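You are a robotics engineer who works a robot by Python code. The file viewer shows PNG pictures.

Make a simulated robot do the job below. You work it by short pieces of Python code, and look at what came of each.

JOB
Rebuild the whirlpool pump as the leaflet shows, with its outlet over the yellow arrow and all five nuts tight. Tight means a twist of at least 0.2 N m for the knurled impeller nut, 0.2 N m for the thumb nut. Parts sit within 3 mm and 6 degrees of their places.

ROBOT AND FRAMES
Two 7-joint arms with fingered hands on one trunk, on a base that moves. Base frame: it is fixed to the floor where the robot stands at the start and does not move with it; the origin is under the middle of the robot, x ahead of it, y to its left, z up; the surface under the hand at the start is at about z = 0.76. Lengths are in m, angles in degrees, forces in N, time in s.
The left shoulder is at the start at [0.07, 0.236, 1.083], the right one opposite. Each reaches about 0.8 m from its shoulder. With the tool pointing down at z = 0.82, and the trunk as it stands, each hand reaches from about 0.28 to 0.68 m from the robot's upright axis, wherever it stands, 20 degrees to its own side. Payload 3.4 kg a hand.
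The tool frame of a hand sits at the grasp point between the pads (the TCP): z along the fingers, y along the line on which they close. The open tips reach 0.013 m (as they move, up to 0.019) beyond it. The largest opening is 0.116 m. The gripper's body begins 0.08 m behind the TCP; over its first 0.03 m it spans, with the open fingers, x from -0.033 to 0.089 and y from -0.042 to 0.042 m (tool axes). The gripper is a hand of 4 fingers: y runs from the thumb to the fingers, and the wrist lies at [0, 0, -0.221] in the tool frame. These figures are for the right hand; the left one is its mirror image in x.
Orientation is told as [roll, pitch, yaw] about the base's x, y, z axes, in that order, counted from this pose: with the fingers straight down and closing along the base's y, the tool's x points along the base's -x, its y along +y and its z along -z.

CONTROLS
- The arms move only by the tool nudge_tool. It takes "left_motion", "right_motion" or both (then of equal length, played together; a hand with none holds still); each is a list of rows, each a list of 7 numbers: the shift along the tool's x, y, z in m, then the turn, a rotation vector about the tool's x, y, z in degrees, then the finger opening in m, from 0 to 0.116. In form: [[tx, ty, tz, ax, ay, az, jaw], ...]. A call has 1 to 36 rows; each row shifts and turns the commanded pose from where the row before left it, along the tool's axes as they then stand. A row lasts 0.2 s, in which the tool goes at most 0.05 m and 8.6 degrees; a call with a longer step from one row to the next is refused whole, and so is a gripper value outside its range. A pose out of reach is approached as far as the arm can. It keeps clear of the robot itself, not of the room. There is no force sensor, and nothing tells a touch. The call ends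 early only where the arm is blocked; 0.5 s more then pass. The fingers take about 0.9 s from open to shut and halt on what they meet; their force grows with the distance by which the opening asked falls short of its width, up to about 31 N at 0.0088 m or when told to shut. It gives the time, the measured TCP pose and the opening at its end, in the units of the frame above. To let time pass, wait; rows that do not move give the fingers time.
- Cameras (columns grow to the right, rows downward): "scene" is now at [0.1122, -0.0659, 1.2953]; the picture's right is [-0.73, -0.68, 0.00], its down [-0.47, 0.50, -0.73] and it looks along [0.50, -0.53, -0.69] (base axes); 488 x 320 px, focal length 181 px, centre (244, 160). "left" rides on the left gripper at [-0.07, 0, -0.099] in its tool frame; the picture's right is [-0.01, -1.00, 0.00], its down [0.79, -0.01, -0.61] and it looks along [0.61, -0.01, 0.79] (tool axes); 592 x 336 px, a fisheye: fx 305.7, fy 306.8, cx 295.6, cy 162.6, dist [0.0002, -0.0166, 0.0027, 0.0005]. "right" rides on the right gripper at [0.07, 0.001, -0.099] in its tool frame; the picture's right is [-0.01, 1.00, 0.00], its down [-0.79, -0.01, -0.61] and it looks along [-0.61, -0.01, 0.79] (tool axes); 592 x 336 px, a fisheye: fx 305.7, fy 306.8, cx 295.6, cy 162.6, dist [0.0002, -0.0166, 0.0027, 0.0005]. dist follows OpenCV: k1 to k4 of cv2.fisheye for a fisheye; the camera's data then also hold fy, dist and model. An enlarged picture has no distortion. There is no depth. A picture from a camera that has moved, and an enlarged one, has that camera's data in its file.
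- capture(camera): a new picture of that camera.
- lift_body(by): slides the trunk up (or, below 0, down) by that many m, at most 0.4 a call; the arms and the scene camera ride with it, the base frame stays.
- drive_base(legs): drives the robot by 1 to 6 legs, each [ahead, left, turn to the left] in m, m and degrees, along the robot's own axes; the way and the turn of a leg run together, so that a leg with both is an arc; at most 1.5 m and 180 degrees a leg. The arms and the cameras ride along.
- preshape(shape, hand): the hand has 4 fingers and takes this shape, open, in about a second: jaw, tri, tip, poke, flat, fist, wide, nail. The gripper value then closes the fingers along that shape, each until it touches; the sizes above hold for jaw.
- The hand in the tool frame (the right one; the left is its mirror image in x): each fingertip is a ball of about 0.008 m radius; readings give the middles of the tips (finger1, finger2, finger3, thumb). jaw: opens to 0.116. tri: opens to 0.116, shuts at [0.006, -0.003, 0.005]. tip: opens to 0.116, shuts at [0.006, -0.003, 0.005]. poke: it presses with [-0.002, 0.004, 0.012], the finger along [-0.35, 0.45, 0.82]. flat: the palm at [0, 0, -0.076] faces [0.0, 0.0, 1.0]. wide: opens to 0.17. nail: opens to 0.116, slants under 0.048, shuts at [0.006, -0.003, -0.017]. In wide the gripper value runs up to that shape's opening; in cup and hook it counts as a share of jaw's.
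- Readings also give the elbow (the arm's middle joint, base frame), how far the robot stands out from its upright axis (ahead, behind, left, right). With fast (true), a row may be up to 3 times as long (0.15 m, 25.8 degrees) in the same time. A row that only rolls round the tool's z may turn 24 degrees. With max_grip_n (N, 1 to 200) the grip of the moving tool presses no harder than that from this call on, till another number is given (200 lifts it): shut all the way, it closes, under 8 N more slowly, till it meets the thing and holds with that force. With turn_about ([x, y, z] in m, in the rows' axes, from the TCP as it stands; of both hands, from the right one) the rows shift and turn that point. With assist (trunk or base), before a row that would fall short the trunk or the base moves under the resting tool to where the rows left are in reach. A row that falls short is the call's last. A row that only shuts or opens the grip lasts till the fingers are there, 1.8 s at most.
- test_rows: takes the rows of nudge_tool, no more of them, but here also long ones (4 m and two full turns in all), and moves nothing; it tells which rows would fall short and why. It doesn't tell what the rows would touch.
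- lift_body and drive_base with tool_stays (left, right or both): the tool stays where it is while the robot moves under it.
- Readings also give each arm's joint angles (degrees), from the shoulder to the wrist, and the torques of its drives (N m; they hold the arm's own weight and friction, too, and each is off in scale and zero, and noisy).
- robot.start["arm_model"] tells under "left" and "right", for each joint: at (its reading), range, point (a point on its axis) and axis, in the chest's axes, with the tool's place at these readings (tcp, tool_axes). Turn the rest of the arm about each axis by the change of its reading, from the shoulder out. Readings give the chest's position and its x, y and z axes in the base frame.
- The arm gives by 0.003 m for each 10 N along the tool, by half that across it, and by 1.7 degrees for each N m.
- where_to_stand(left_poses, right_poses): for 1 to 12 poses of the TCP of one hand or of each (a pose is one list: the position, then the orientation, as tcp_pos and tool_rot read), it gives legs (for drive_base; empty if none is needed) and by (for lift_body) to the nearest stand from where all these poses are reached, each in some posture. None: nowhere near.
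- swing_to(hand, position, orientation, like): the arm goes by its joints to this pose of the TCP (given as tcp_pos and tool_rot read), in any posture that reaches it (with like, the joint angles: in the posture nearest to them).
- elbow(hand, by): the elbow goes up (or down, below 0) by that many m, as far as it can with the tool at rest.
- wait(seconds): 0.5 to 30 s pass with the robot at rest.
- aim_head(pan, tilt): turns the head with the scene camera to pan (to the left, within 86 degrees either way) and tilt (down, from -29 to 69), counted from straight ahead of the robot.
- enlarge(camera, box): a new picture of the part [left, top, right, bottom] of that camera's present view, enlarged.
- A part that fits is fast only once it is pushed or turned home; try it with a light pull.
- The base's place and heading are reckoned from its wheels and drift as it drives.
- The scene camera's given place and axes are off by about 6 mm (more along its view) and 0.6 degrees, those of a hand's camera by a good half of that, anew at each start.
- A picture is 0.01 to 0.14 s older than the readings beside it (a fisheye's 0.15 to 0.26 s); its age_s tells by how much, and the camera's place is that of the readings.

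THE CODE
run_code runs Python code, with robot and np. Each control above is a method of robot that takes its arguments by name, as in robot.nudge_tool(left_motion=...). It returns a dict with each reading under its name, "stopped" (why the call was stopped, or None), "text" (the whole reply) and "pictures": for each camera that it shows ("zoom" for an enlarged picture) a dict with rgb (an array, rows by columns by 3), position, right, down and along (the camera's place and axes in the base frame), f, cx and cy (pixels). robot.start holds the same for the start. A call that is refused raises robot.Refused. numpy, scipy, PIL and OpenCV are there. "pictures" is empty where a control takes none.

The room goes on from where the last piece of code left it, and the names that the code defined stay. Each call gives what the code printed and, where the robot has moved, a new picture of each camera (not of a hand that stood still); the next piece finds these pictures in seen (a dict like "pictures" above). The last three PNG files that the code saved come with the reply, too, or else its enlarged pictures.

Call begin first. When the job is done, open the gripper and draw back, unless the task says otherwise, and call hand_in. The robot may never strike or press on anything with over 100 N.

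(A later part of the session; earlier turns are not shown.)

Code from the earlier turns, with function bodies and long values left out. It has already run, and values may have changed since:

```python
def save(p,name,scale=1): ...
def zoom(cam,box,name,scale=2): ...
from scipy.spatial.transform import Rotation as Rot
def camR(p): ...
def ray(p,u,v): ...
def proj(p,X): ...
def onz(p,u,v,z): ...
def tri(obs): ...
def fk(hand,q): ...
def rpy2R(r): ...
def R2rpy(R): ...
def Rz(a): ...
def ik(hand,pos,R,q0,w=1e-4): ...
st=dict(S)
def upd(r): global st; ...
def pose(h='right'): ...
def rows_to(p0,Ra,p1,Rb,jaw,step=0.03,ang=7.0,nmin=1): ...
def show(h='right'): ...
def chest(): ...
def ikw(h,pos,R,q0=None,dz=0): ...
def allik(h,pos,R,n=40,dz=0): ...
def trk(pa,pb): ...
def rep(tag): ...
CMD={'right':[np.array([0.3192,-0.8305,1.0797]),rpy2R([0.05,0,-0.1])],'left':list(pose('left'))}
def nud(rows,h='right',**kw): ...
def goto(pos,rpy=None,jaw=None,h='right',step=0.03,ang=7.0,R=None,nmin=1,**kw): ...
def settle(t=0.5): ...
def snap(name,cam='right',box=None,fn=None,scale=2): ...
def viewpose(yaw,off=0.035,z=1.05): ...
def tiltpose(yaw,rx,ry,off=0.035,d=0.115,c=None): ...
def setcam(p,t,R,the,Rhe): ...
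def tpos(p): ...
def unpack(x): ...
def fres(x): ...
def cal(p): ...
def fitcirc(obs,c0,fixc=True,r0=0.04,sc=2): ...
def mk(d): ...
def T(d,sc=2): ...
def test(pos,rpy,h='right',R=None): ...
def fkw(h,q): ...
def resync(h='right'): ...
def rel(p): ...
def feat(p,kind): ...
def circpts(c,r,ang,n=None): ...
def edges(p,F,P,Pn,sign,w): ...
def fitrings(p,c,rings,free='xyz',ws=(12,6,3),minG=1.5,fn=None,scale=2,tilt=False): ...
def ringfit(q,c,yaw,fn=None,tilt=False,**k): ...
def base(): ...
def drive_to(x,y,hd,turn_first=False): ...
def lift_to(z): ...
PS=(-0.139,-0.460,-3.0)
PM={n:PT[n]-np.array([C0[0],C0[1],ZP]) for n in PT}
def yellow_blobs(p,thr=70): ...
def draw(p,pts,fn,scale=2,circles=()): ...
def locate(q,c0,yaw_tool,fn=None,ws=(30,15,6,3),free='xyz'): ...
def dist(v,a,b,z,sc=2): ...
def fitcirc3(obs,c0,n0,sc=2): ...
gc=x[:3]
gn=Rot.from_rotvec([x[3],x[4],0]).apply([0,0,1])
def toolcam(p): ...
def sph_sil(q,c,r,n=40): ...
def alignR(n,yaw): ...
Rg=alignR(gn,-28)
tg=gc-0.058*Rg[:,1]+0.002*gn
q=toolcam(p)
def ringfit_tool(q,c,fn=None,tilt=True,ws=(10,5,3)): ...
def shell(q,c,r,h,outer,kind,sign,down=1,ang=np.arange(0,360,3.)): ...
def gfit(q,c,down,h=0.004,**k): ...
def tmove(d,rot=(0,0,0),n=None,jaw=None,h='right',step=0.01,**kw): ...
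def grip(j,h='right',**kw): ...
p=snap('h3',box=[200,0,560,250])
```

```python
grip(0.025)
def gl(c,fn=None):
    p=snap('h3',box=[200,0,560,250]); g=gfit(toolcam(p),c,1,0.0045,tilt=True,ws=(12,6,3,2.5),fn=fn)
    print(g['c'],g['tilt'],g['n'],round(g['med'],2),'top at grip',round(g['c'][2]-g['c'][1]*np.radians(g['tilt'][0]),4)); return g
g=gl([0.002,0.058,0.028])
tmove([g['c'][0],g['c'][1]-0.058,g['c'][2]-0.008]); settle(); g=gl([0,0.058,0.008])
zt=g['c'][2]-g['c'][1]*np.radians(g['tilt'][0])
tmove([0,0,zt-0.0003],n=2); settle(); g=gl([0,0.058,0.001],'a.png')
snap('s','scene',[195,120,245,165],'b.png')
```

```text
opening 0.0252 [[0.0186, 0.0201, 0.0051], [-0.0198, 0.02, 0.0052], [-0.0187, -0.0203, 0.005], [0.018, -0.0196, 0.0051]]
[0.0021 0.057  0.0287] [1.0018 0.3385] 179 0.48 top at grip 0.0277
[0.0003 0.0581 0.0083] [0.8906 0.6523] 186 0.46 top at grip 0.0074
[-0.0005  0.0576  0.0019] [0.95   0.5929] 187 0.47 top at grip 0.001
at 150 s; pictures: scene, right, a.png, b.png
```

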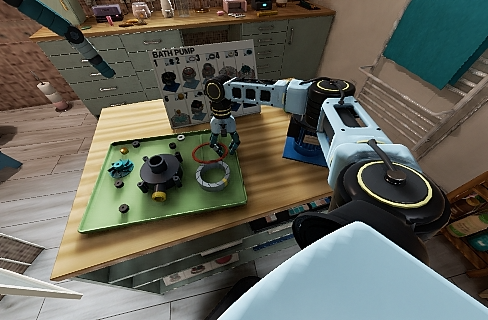

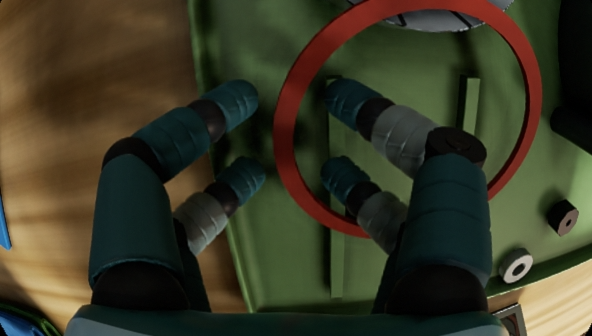

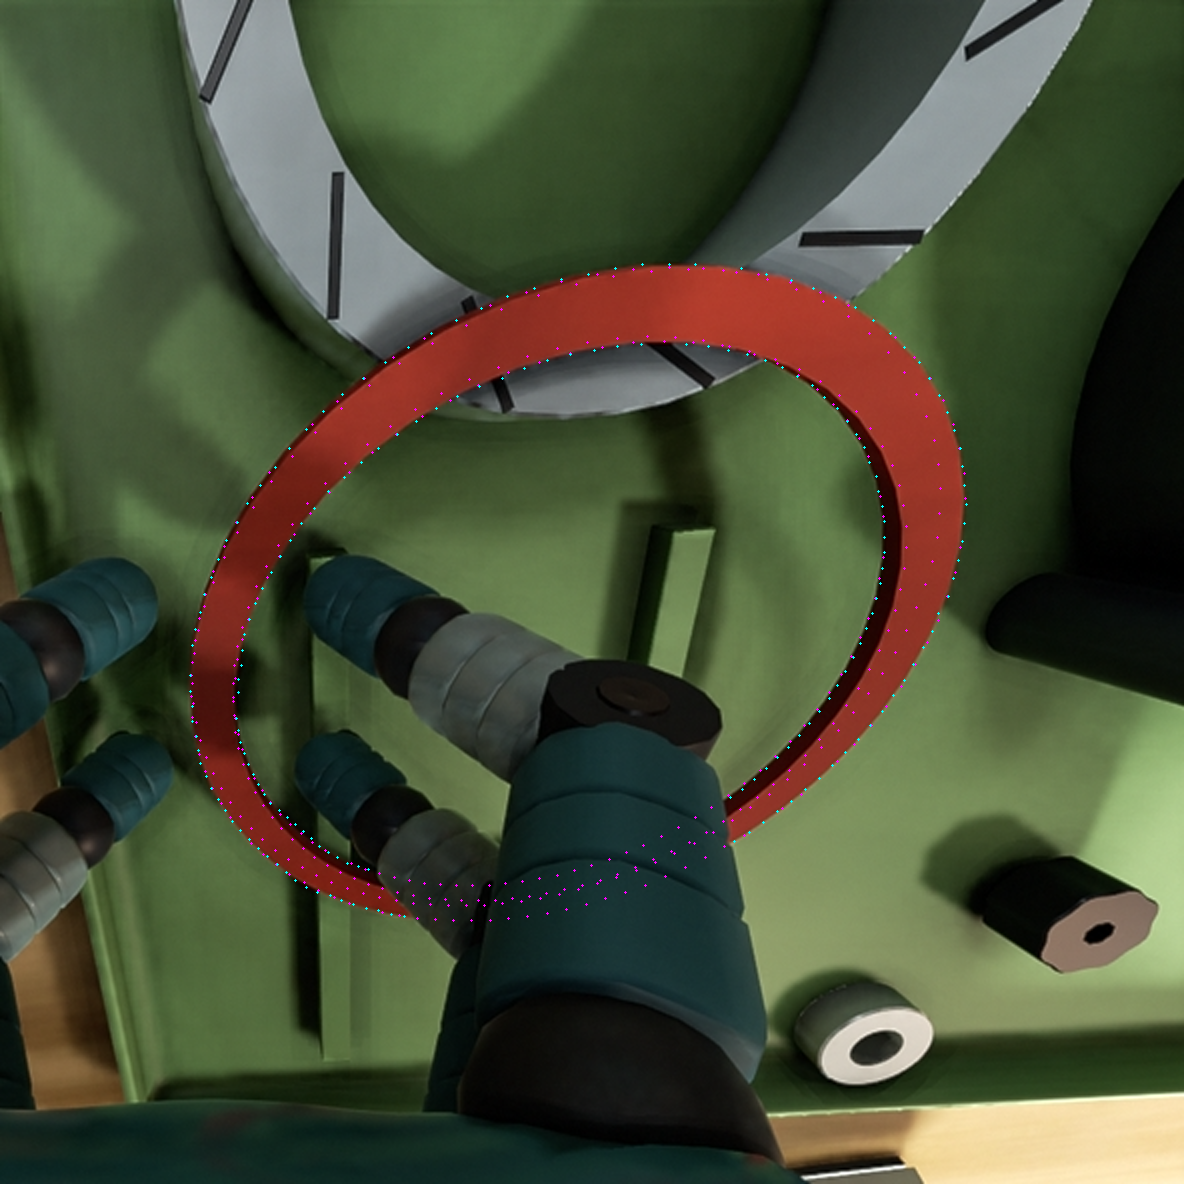

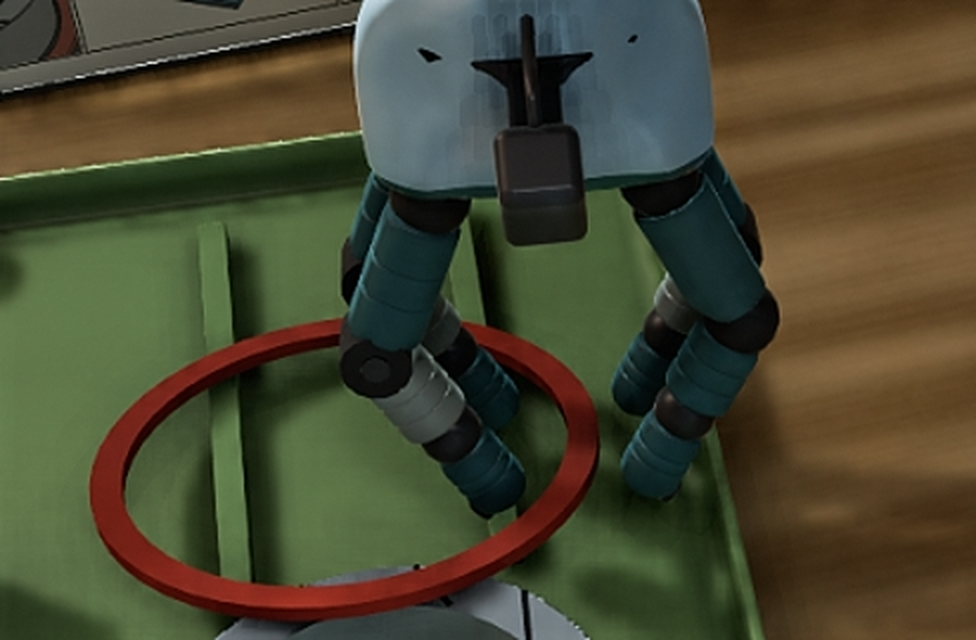

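```python
grip(0.014,max_grip_n=5); g=gl([0,0.058,0.002])
grip(0.0,max_grip_n=5); g=gl([0,0.058,0.002],'a.png'); settle(1.5); g=gl([0,0.058,0.002]); print(st['right_opening'])
snap('s','scene',[195,120,245,165],'b.png')
```

```text
opening 0.0144 [[0.0192, 0.0142, 0.005], [-0.0197, 0.0153, 0.0036], [-0.0187, -0.0155, 0.0044], [0.0174, -0.0155, 0.0048]]
[-0.0005  0.0576  0.0019] [0.957  0.5876] 185 0.49 top at grip 0.001
opening 0.0064 [[0.0188, 0.011, 0.005], [-0.0189, 0.0104, 0.0036], [-0.019, -0.0102, 0.0038], [0.019, -0.0097, 0.0042]]
[-0.0001  0.0588  0.0019] [1.3627 0.2527] 169 0.48 top at grip 0.0005
[-0.      0.0588  0.0019] [1.3869 0.2146] 170 0.51 top at grip 0.0005
0.0064
at 155 s; pictures: scene, right, a.png, b.png
```

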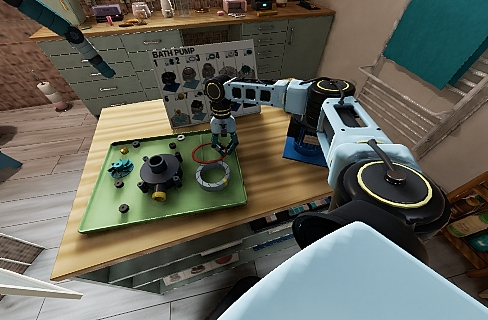

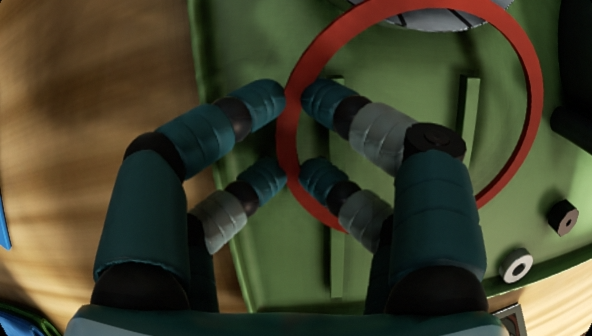

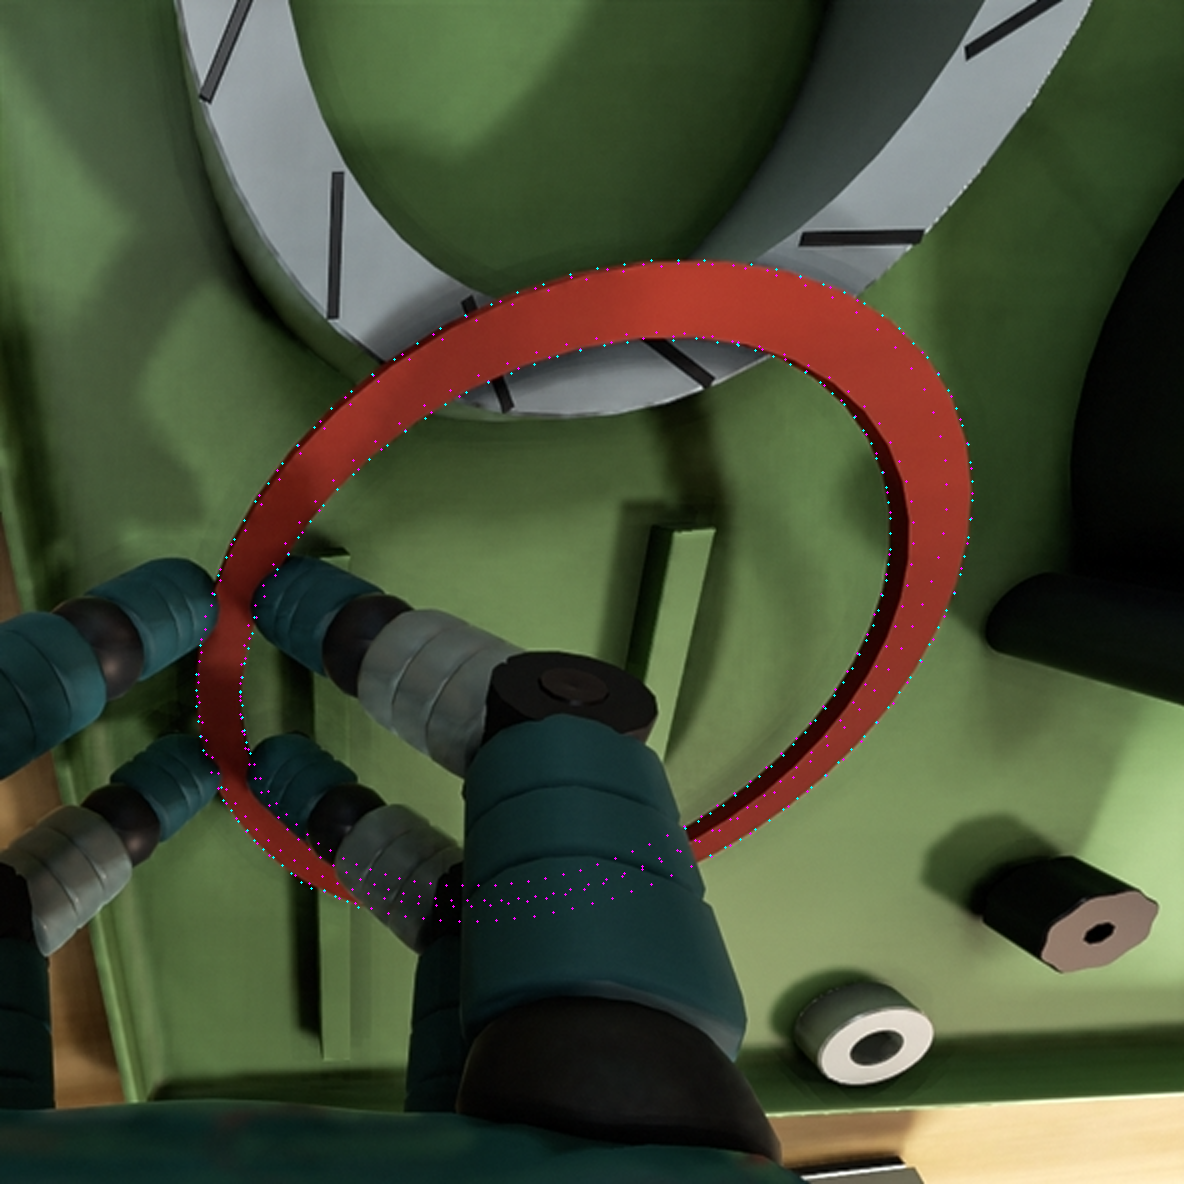

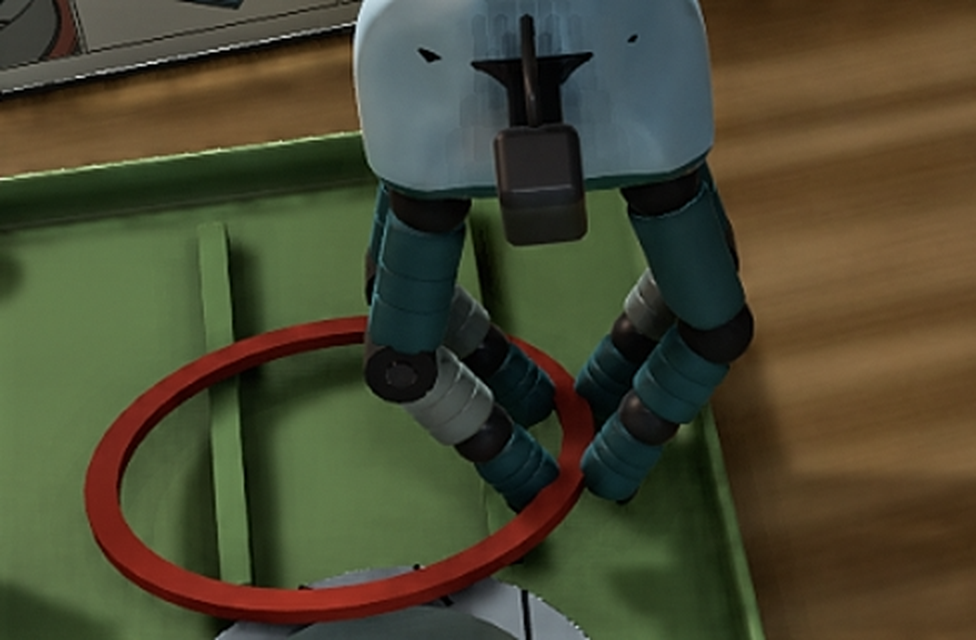

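```python
tmove([0,0,-0.015],step=0.005); settle(); g=gl([0,0.058,0.003]); print(st['right_opening'])
settle(3); g=gl(g['c']); print(st['right_opening'])
settle(5); g=gl(g['c'],'a.png'); print(st['right_opening'])
```

```text
[-0.0001  0.059   0.0038] [2.555  0.1157] 170 0.5 top at grip 0.0012
0.0065
[0.0005 0.0589 0.003 ] [1.6759 0.2192] 171 0.44 top at grip 0.0013
0.006
[0.0005 0.0589 0.003 ] [1.6403 0.1572] 171 0.47 top at grip 0.0013
0.006
at 164 s; pictures: scene, right, a.png
```

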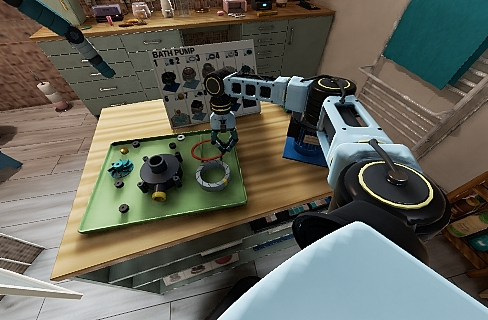

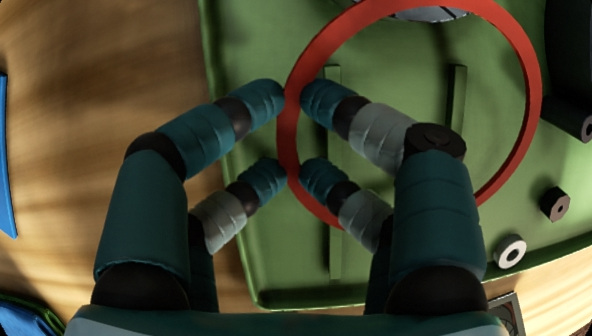

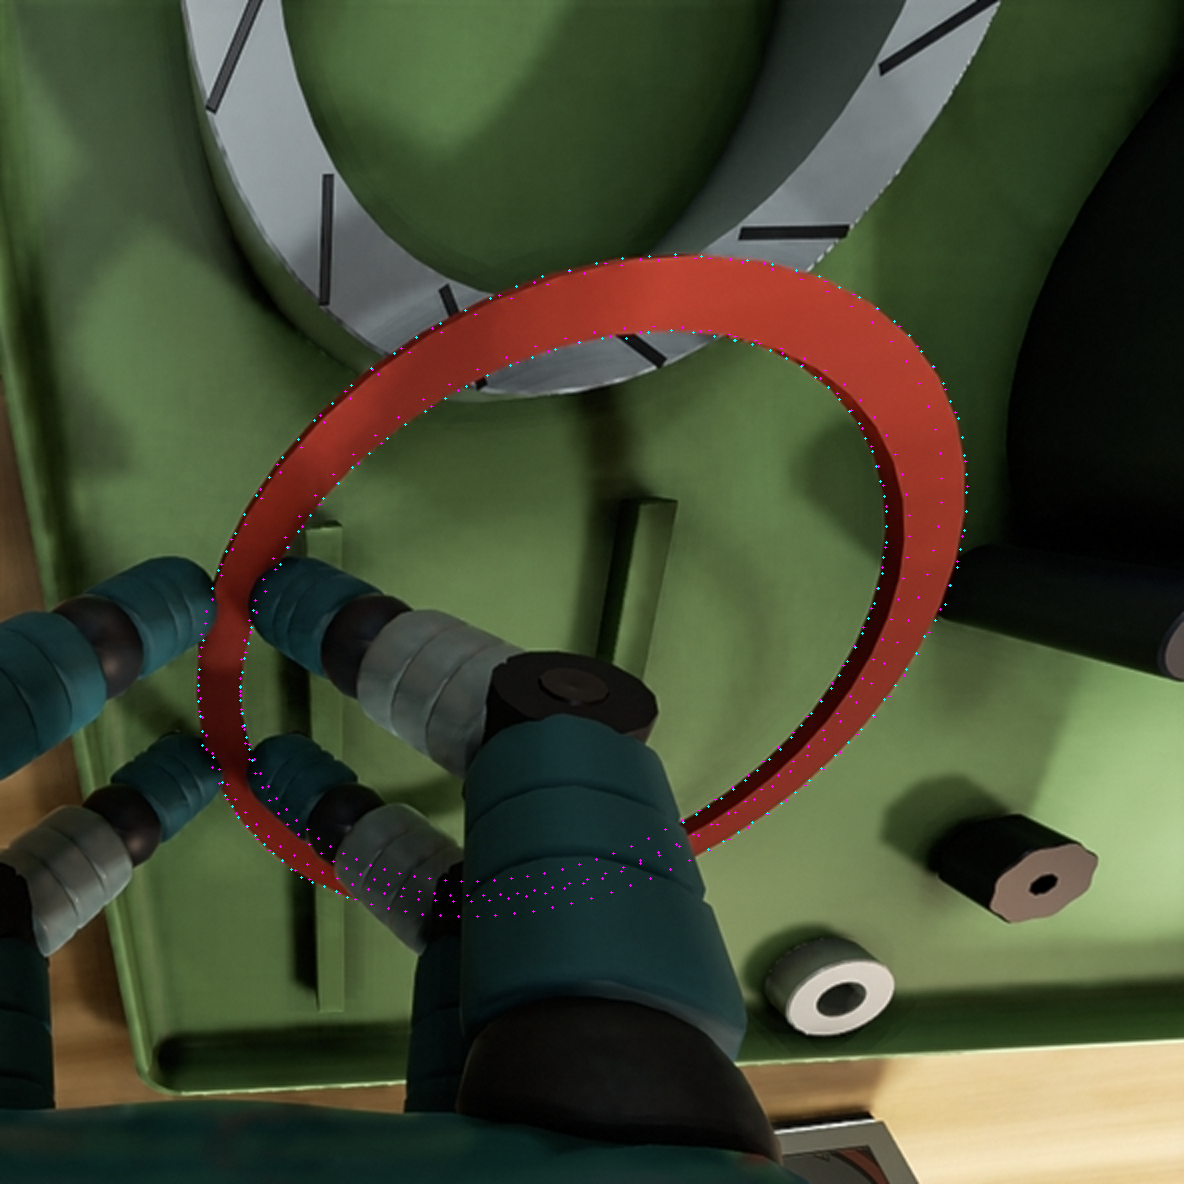

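```python
def held(lo,hi):
    o=st['right_opening']; ok=lo<=o<=hi
    if not ok: raise RuntimeError('grip changed: %s'%o)
tmove([0,0,-0.03],step=0.008); held(0.004,0.009)
goto([0.47,-0.54,0.885],-35,step=0.008,ang=3); settle(); held(0.004,0.009); g=gl(g['c'])
lift_to(1.24); settle(); held(0.004,0.009); g=gl(g['c'])
drive_to(*PS); held(0.004,0.009); g=gl(g['c'],'a.png'); show()
```

```text
[0.0006 0.0589 0.0026] [ 2.0022 -0.0637] 156 0.53 top at grip 0.0005
[0.0002 0.0588 0.0034] [2.406  0.3401] 168 0.54 top at grip 0.001
base [-0.1385 -0.458  -2.8   ]
[0.0002 0.0589 0.0037] [2.0843 0.3156] 162 0.53 top at grip 0.0016
t 174.1 right [0.334, -0.8284, 1.0436] [0.1, 0.0, -47.1] open 0.0053 q [90.4, 64.8, -86.0, 95.1, 90.4, -94.1, -15.5] tq [9.92, 0.16, 6.36, -0.94, 0.05, 0.05, -0.04] elb [0.0478, -0.9414, 1.2431]
at 174 s; pictures: scene, right, left, a.png
```

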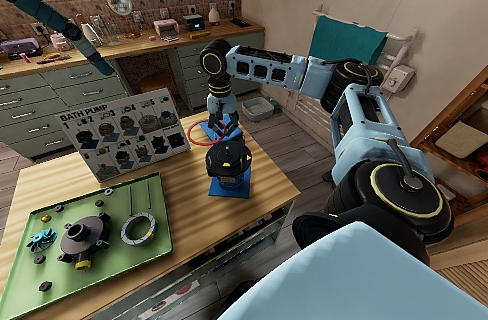

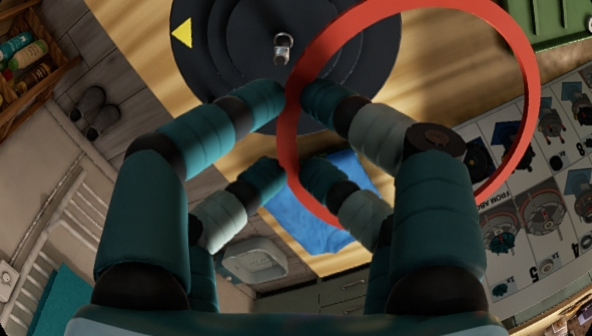

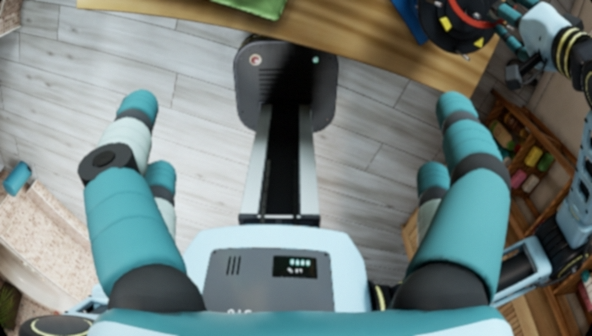

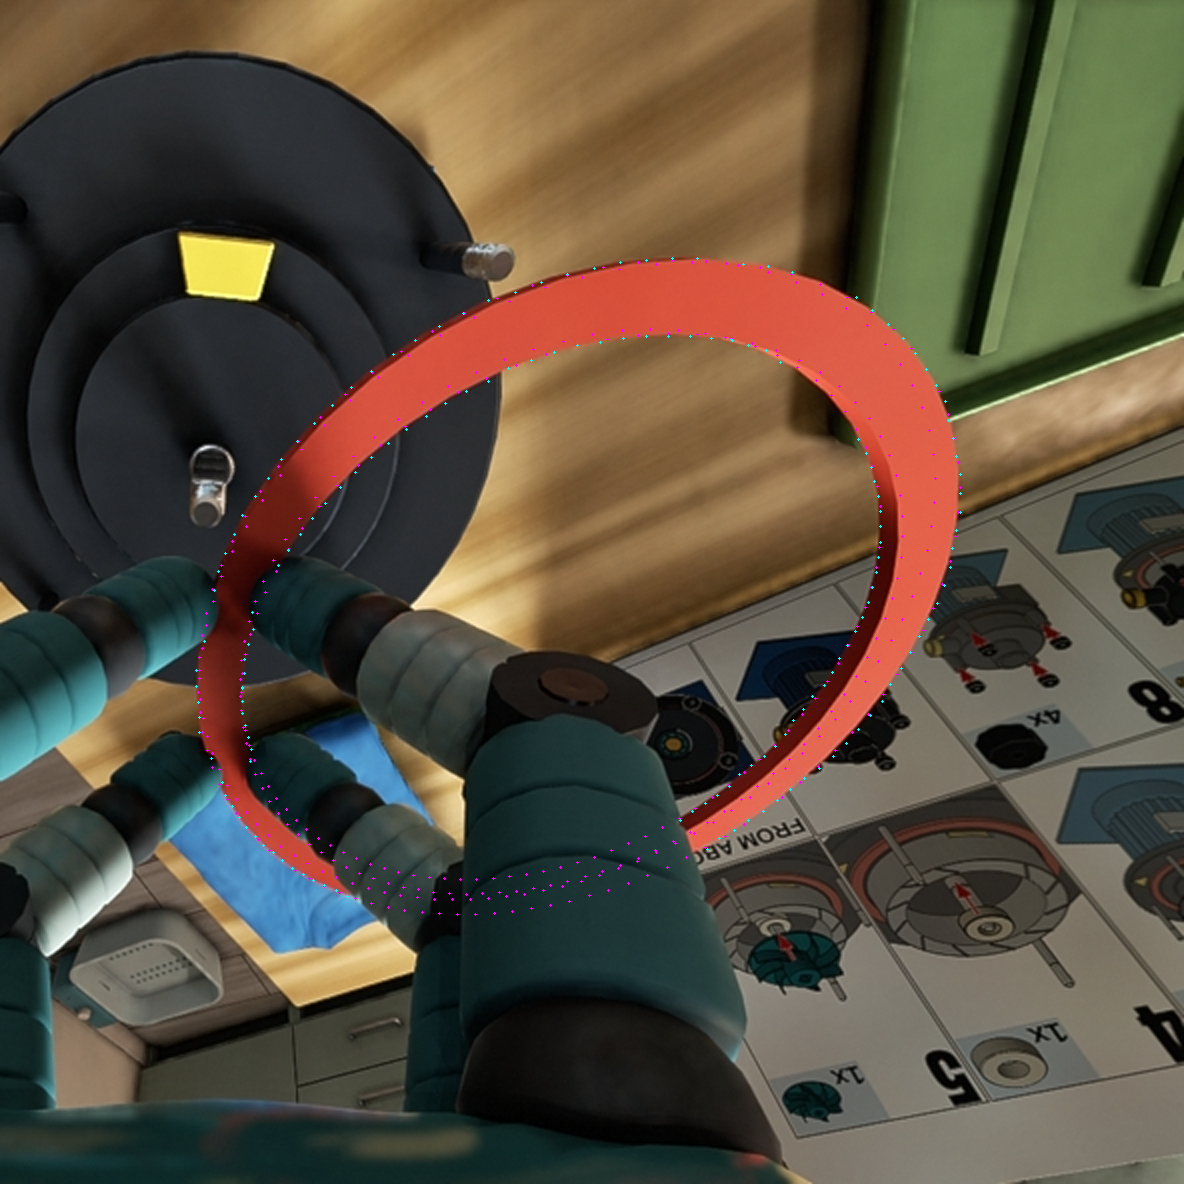

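```python
def locate(q,c0,fn=None,ws=(25,12,6,3),free='xyz',ang=np.arange(0,360,2.)):
    rings=[r for r in shell(q,c0,0.0875,0.012,True,'gray',1,-1,ang)[:1]]
    g=fitrings(q,c0,rings,ws=ws,minG=4,free=free); c=g['c']
    ac=(PM['tip']+PM['cW']+PM['cS'])/3; uv=proj(q,c+ac)[0]; bl=yellow_blobs(q); dy=0.
    if bl:
        b=min(bl,key=lambda b:np.linalg.norm(b[0]-uv))
        if np.linalg.norm(b[0]-uv)<25:
            X=onz(q,*b[0],c[2]+ac[2])-c; dy=(np.degrees(np.arctan2(X[1],X[0])-np.arctan2(ac[1],ac[0]))+180)%360-180; g['dr_arrow']=round(np.hypot(*X[:2])-np.hypot(*ac[:2]),5)
    g['yaw']=round(dy,2)
    if fn: draw(q,[c+Rz(dy)@v for v in PM.values()],fn,2,[(c,0.0875),(c+[0,0,0.0047],0.0568),(c+[0,0,0.0085],0.0417)])
    return g
PW=np.array([0.3178,-0.8217,0.9230])
p=snap('q1',box=[160,0,430,200]); L=locate(rel(p),PW-CMD['right'][0],'a.png'); print(L); PW=L['c']+CMD['right'][0]; print(PW)
Rp=rpy2R([0,0,-52.5])
tg=PW-Rp@np.array([g['c'][0],g['c'][1],0]); tg[2]=1.005
goto(tg,R=Rp,step=0.012,ang=3); settle(); held(0.003,0.009); g=gl(g['c'])
p=snap('q1',box=[230,0,520,220]); L=locate(rel(p),PW-CMD['right'][0],'b.png',ws=(8,4,3)); print(L,L['c']+CMD['right'][0],'ring-pump',pose()[1]@g['c']-L['c'],st['right_opening'])
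```

```text
{'c': array([-0.0147,  0.0061, -0.1204]), 'tilt': array([0., 0.]), 'dr': 0.0, 'n': 95, 'med': 0.24205120589083506, 'dr_arrow': np.float64(-0.00015), 'yaw': np.float64(-0.32)}
[ 0.3193 -0.8223  0.9232]
[0.0002 0.0589 0.0047] [ 3.0356 -1.0201] 146 0.5 top at grip 0.0015
{'c': array([ 0.047 ,  0.0364, -0.0813]), 'tilt': array([0., 0.]), 'dr': 0.0, 'n': 83, 'med': 0.24189883202906914, 'dr_arrow': np.float64(0.00015), 'yaw': np.float64(-1.56)} [ 0.3197 -0.8219  0.9237] ring-pump [-0.0004 -0.0003  0.0768] 0.0058
at 176 s; pictures: scene, right, a.png, b.png
```

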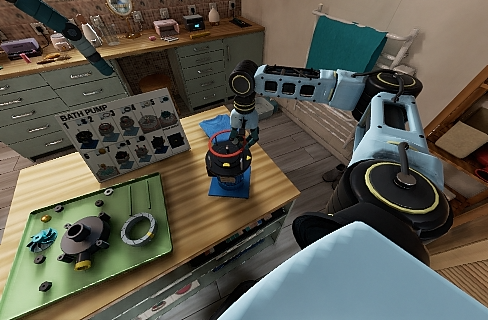

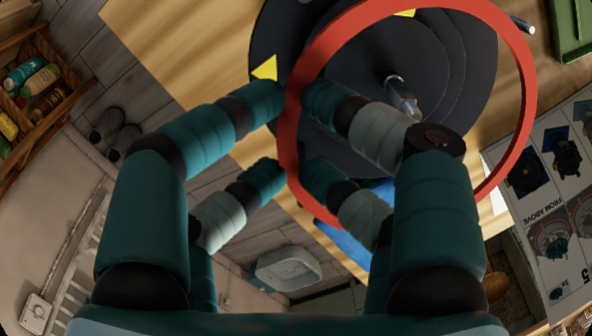

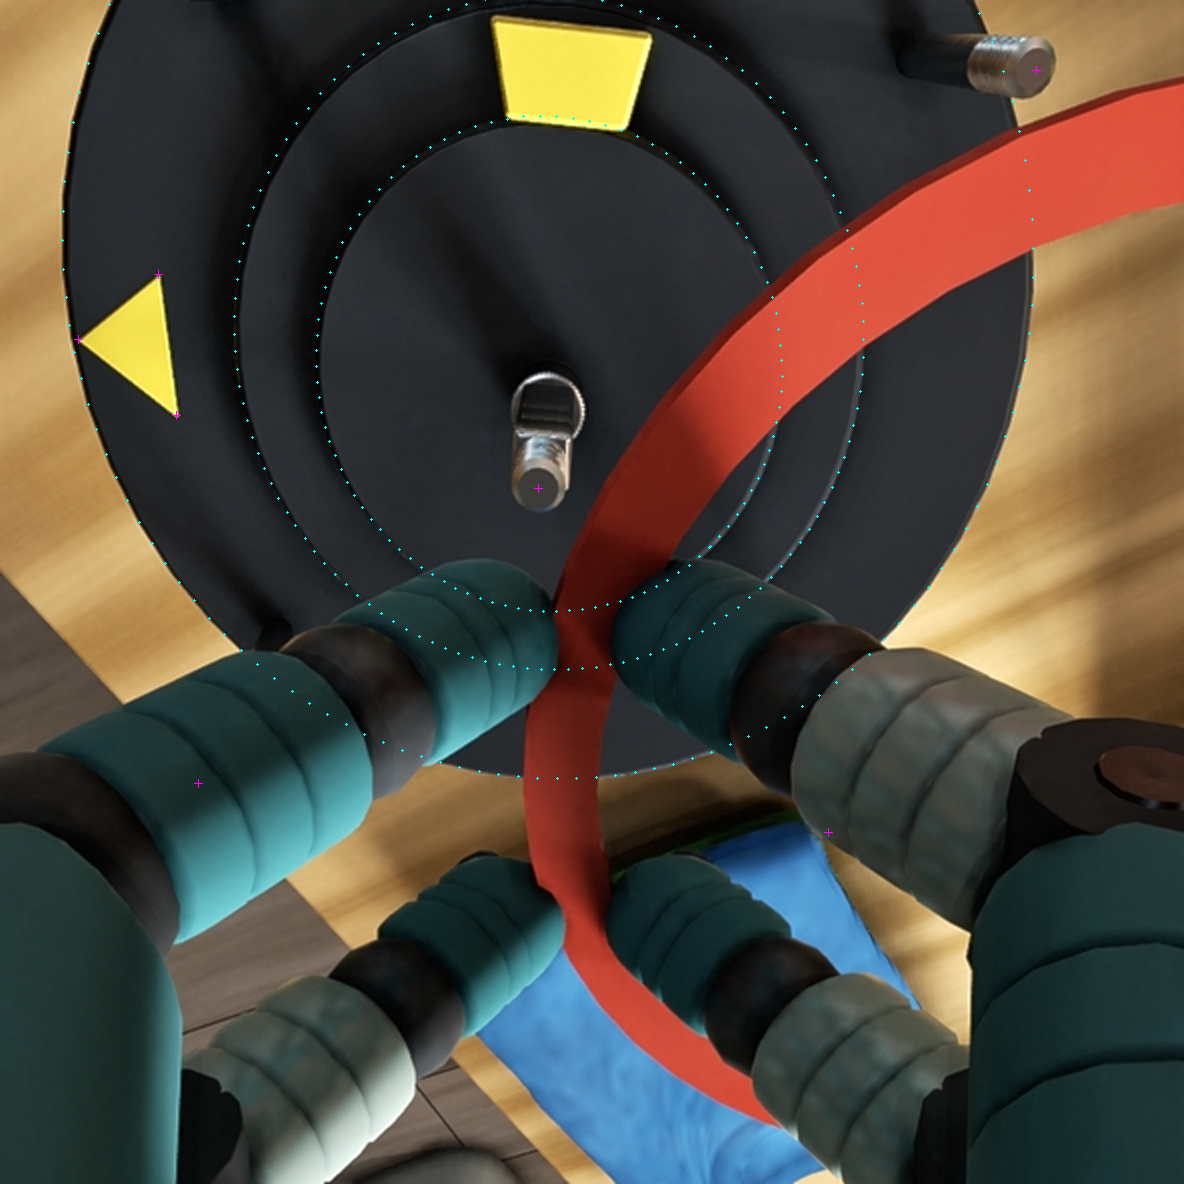

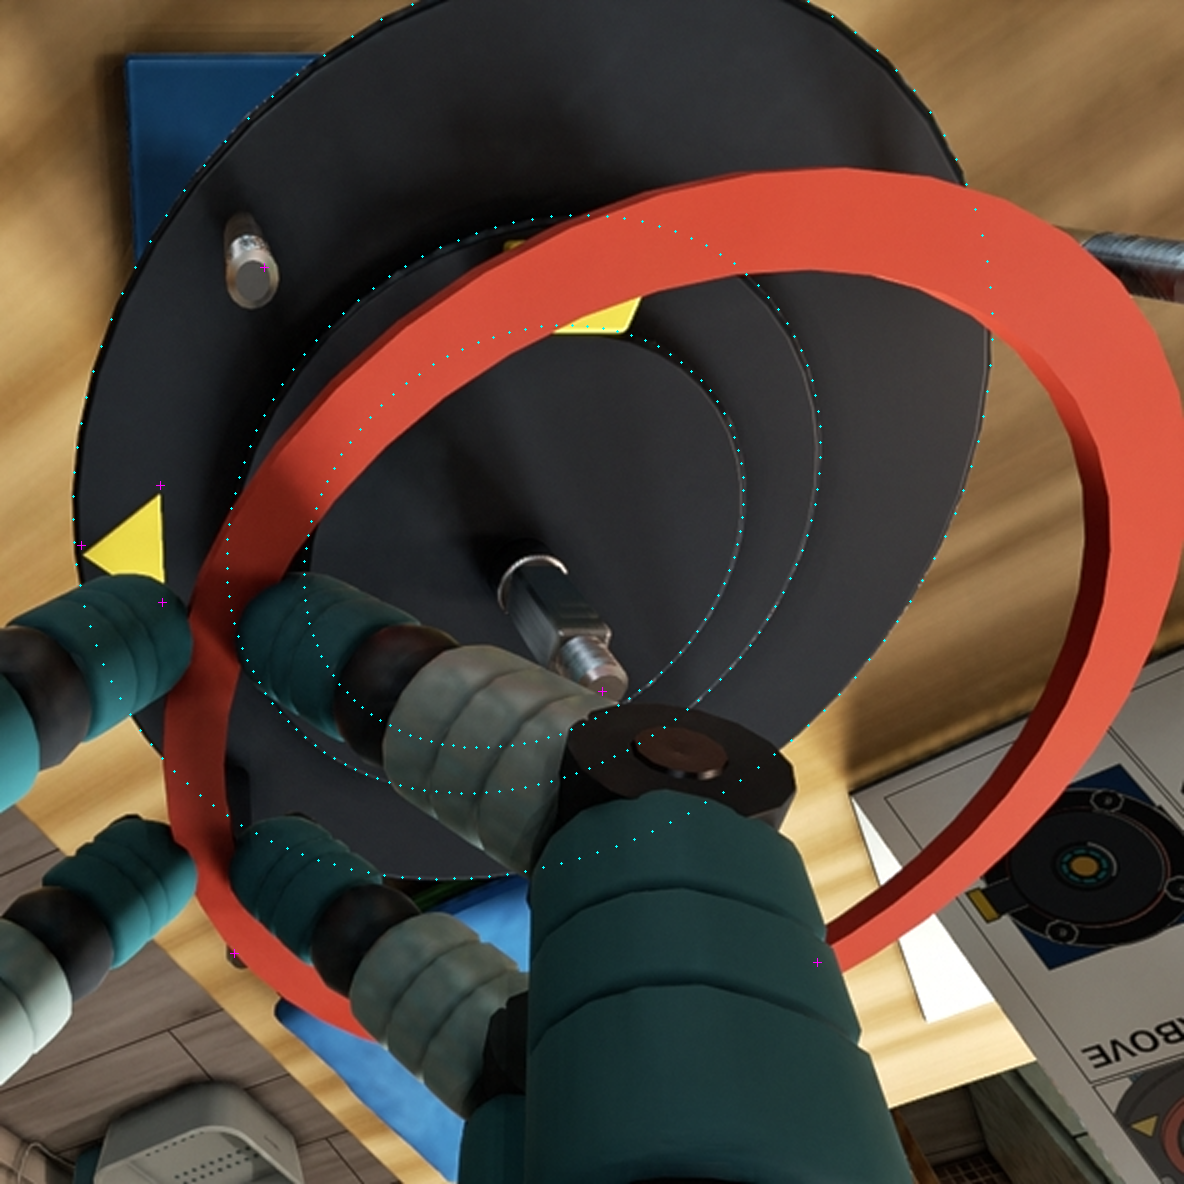

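```python
Rp2=Rp@Rot.from_euler('x',2.0,degrees=True).as_matrix()
goto([tg[0]+0.0004,tg[1]+0.0003,0.952],R=Rp2,step=0.01,ang=3); settle(); held(0.003,0.009); g=gl(g['c'])
p=snap('q1',box=[230,0,560,240]); L=locate(rel(p),PW-CMD['right'][0],'b.png',ws=(8,4,3)); print(L,L['c']+CMD['right'][0],'ring-pump',pose()[1]@g['c']-L['c'],st['right_opening'])
snap('s','scene',[200,130,260,180],'a.png')
```

```text
[-0.0009  0.0582  0.0031] [2.5463 0.5378] 138 0.35 top at grip 0.0005
{'c': array([ 0.0459,  0.0363, -0.029 ]), 'tilt': array([0., 0.]), 'dr': 0.0, 'n': 102, 'med': 0.25566926251201416, 'dr_arrow': np.float64(-0.00366), 'yaw': np.float64(7.06)} [ 0.319  -0.8217  0.923 ] ring-pump [ 0.0007 -0.0016  0.0242] 0.0059
at 179 s; pictures: scene, right, b.png, a.png
```

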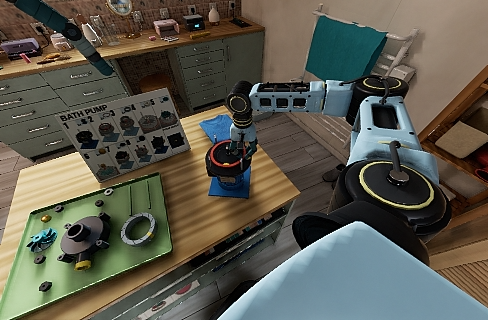

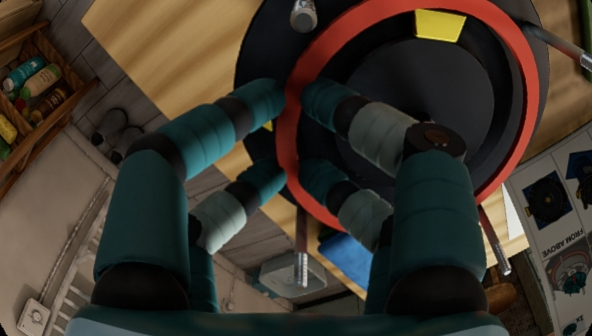

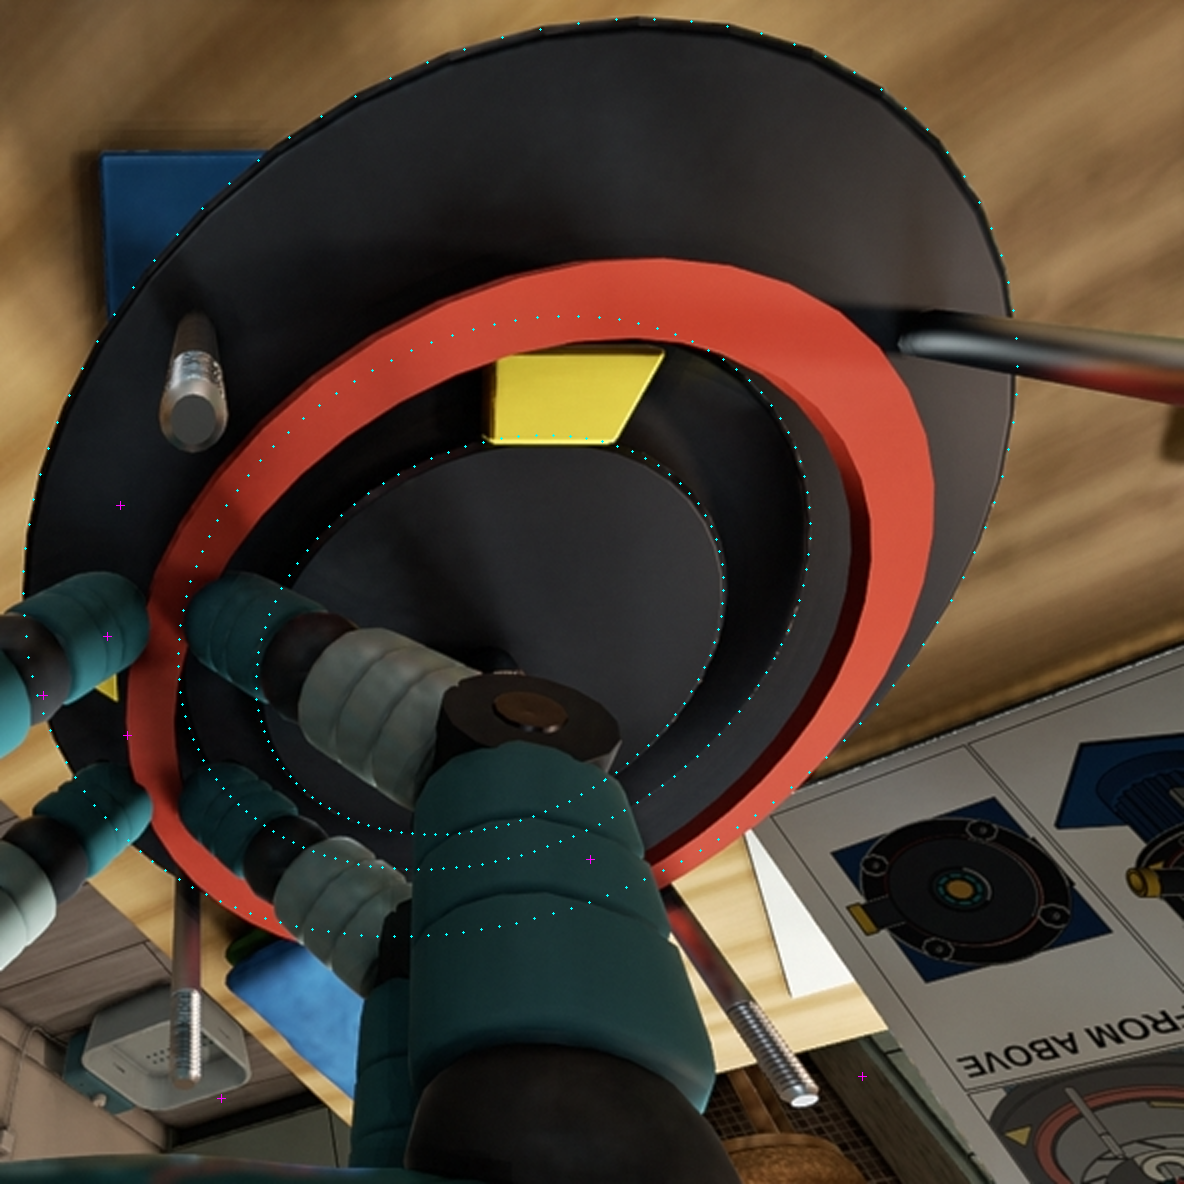

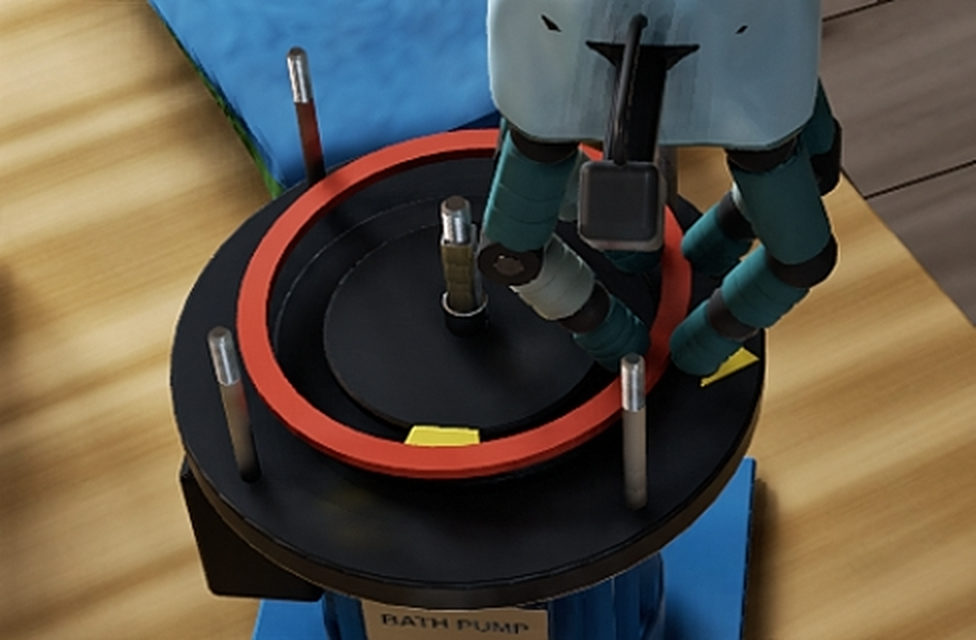

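```python
Rp3=Rp@Rot.from_euler('x',3.5,degrees=True).as_matrix()
goto(CMD['right'][0]+[-0.0004,0.0011,-0.0105],R=Rp3,step=0.004,ang=3); settle(); g=gl(g['c'],'a.png')
p=snap('q1',box=[230,0,560,240]); L=locate(rel(p),PW-CMD['right'][0],'b.png',ws=(8,4,3)); print(L,L['c']+CMD['right'][0],'ring-pump',pose()[1]@g['c']-L['c'],st['right_opening'])
snap('s','scene',[200,130,260,180],'c.png')
```

```text
[-0.0005  0.0584  0.0028] [2.186 0.414] 112 0.44 top at grip 0.0006
{'c': array([ 0.0467,  0.0357, -0.0196]), 'tilt': array([0., 0.]), 'dr': 0.0, 'n': 121, 'med': 0.2645055183967923, 'dr_arrow': np.float64(-0.00256), 'yaw': np.float64(5.12)} [ 0.3194 -0.8212  0.9219] ring-pump [-0.0004 -0.0006  0.0133] 0.0062
at 180 s; pictures: scene, right, a.png, b.png, c.png
```

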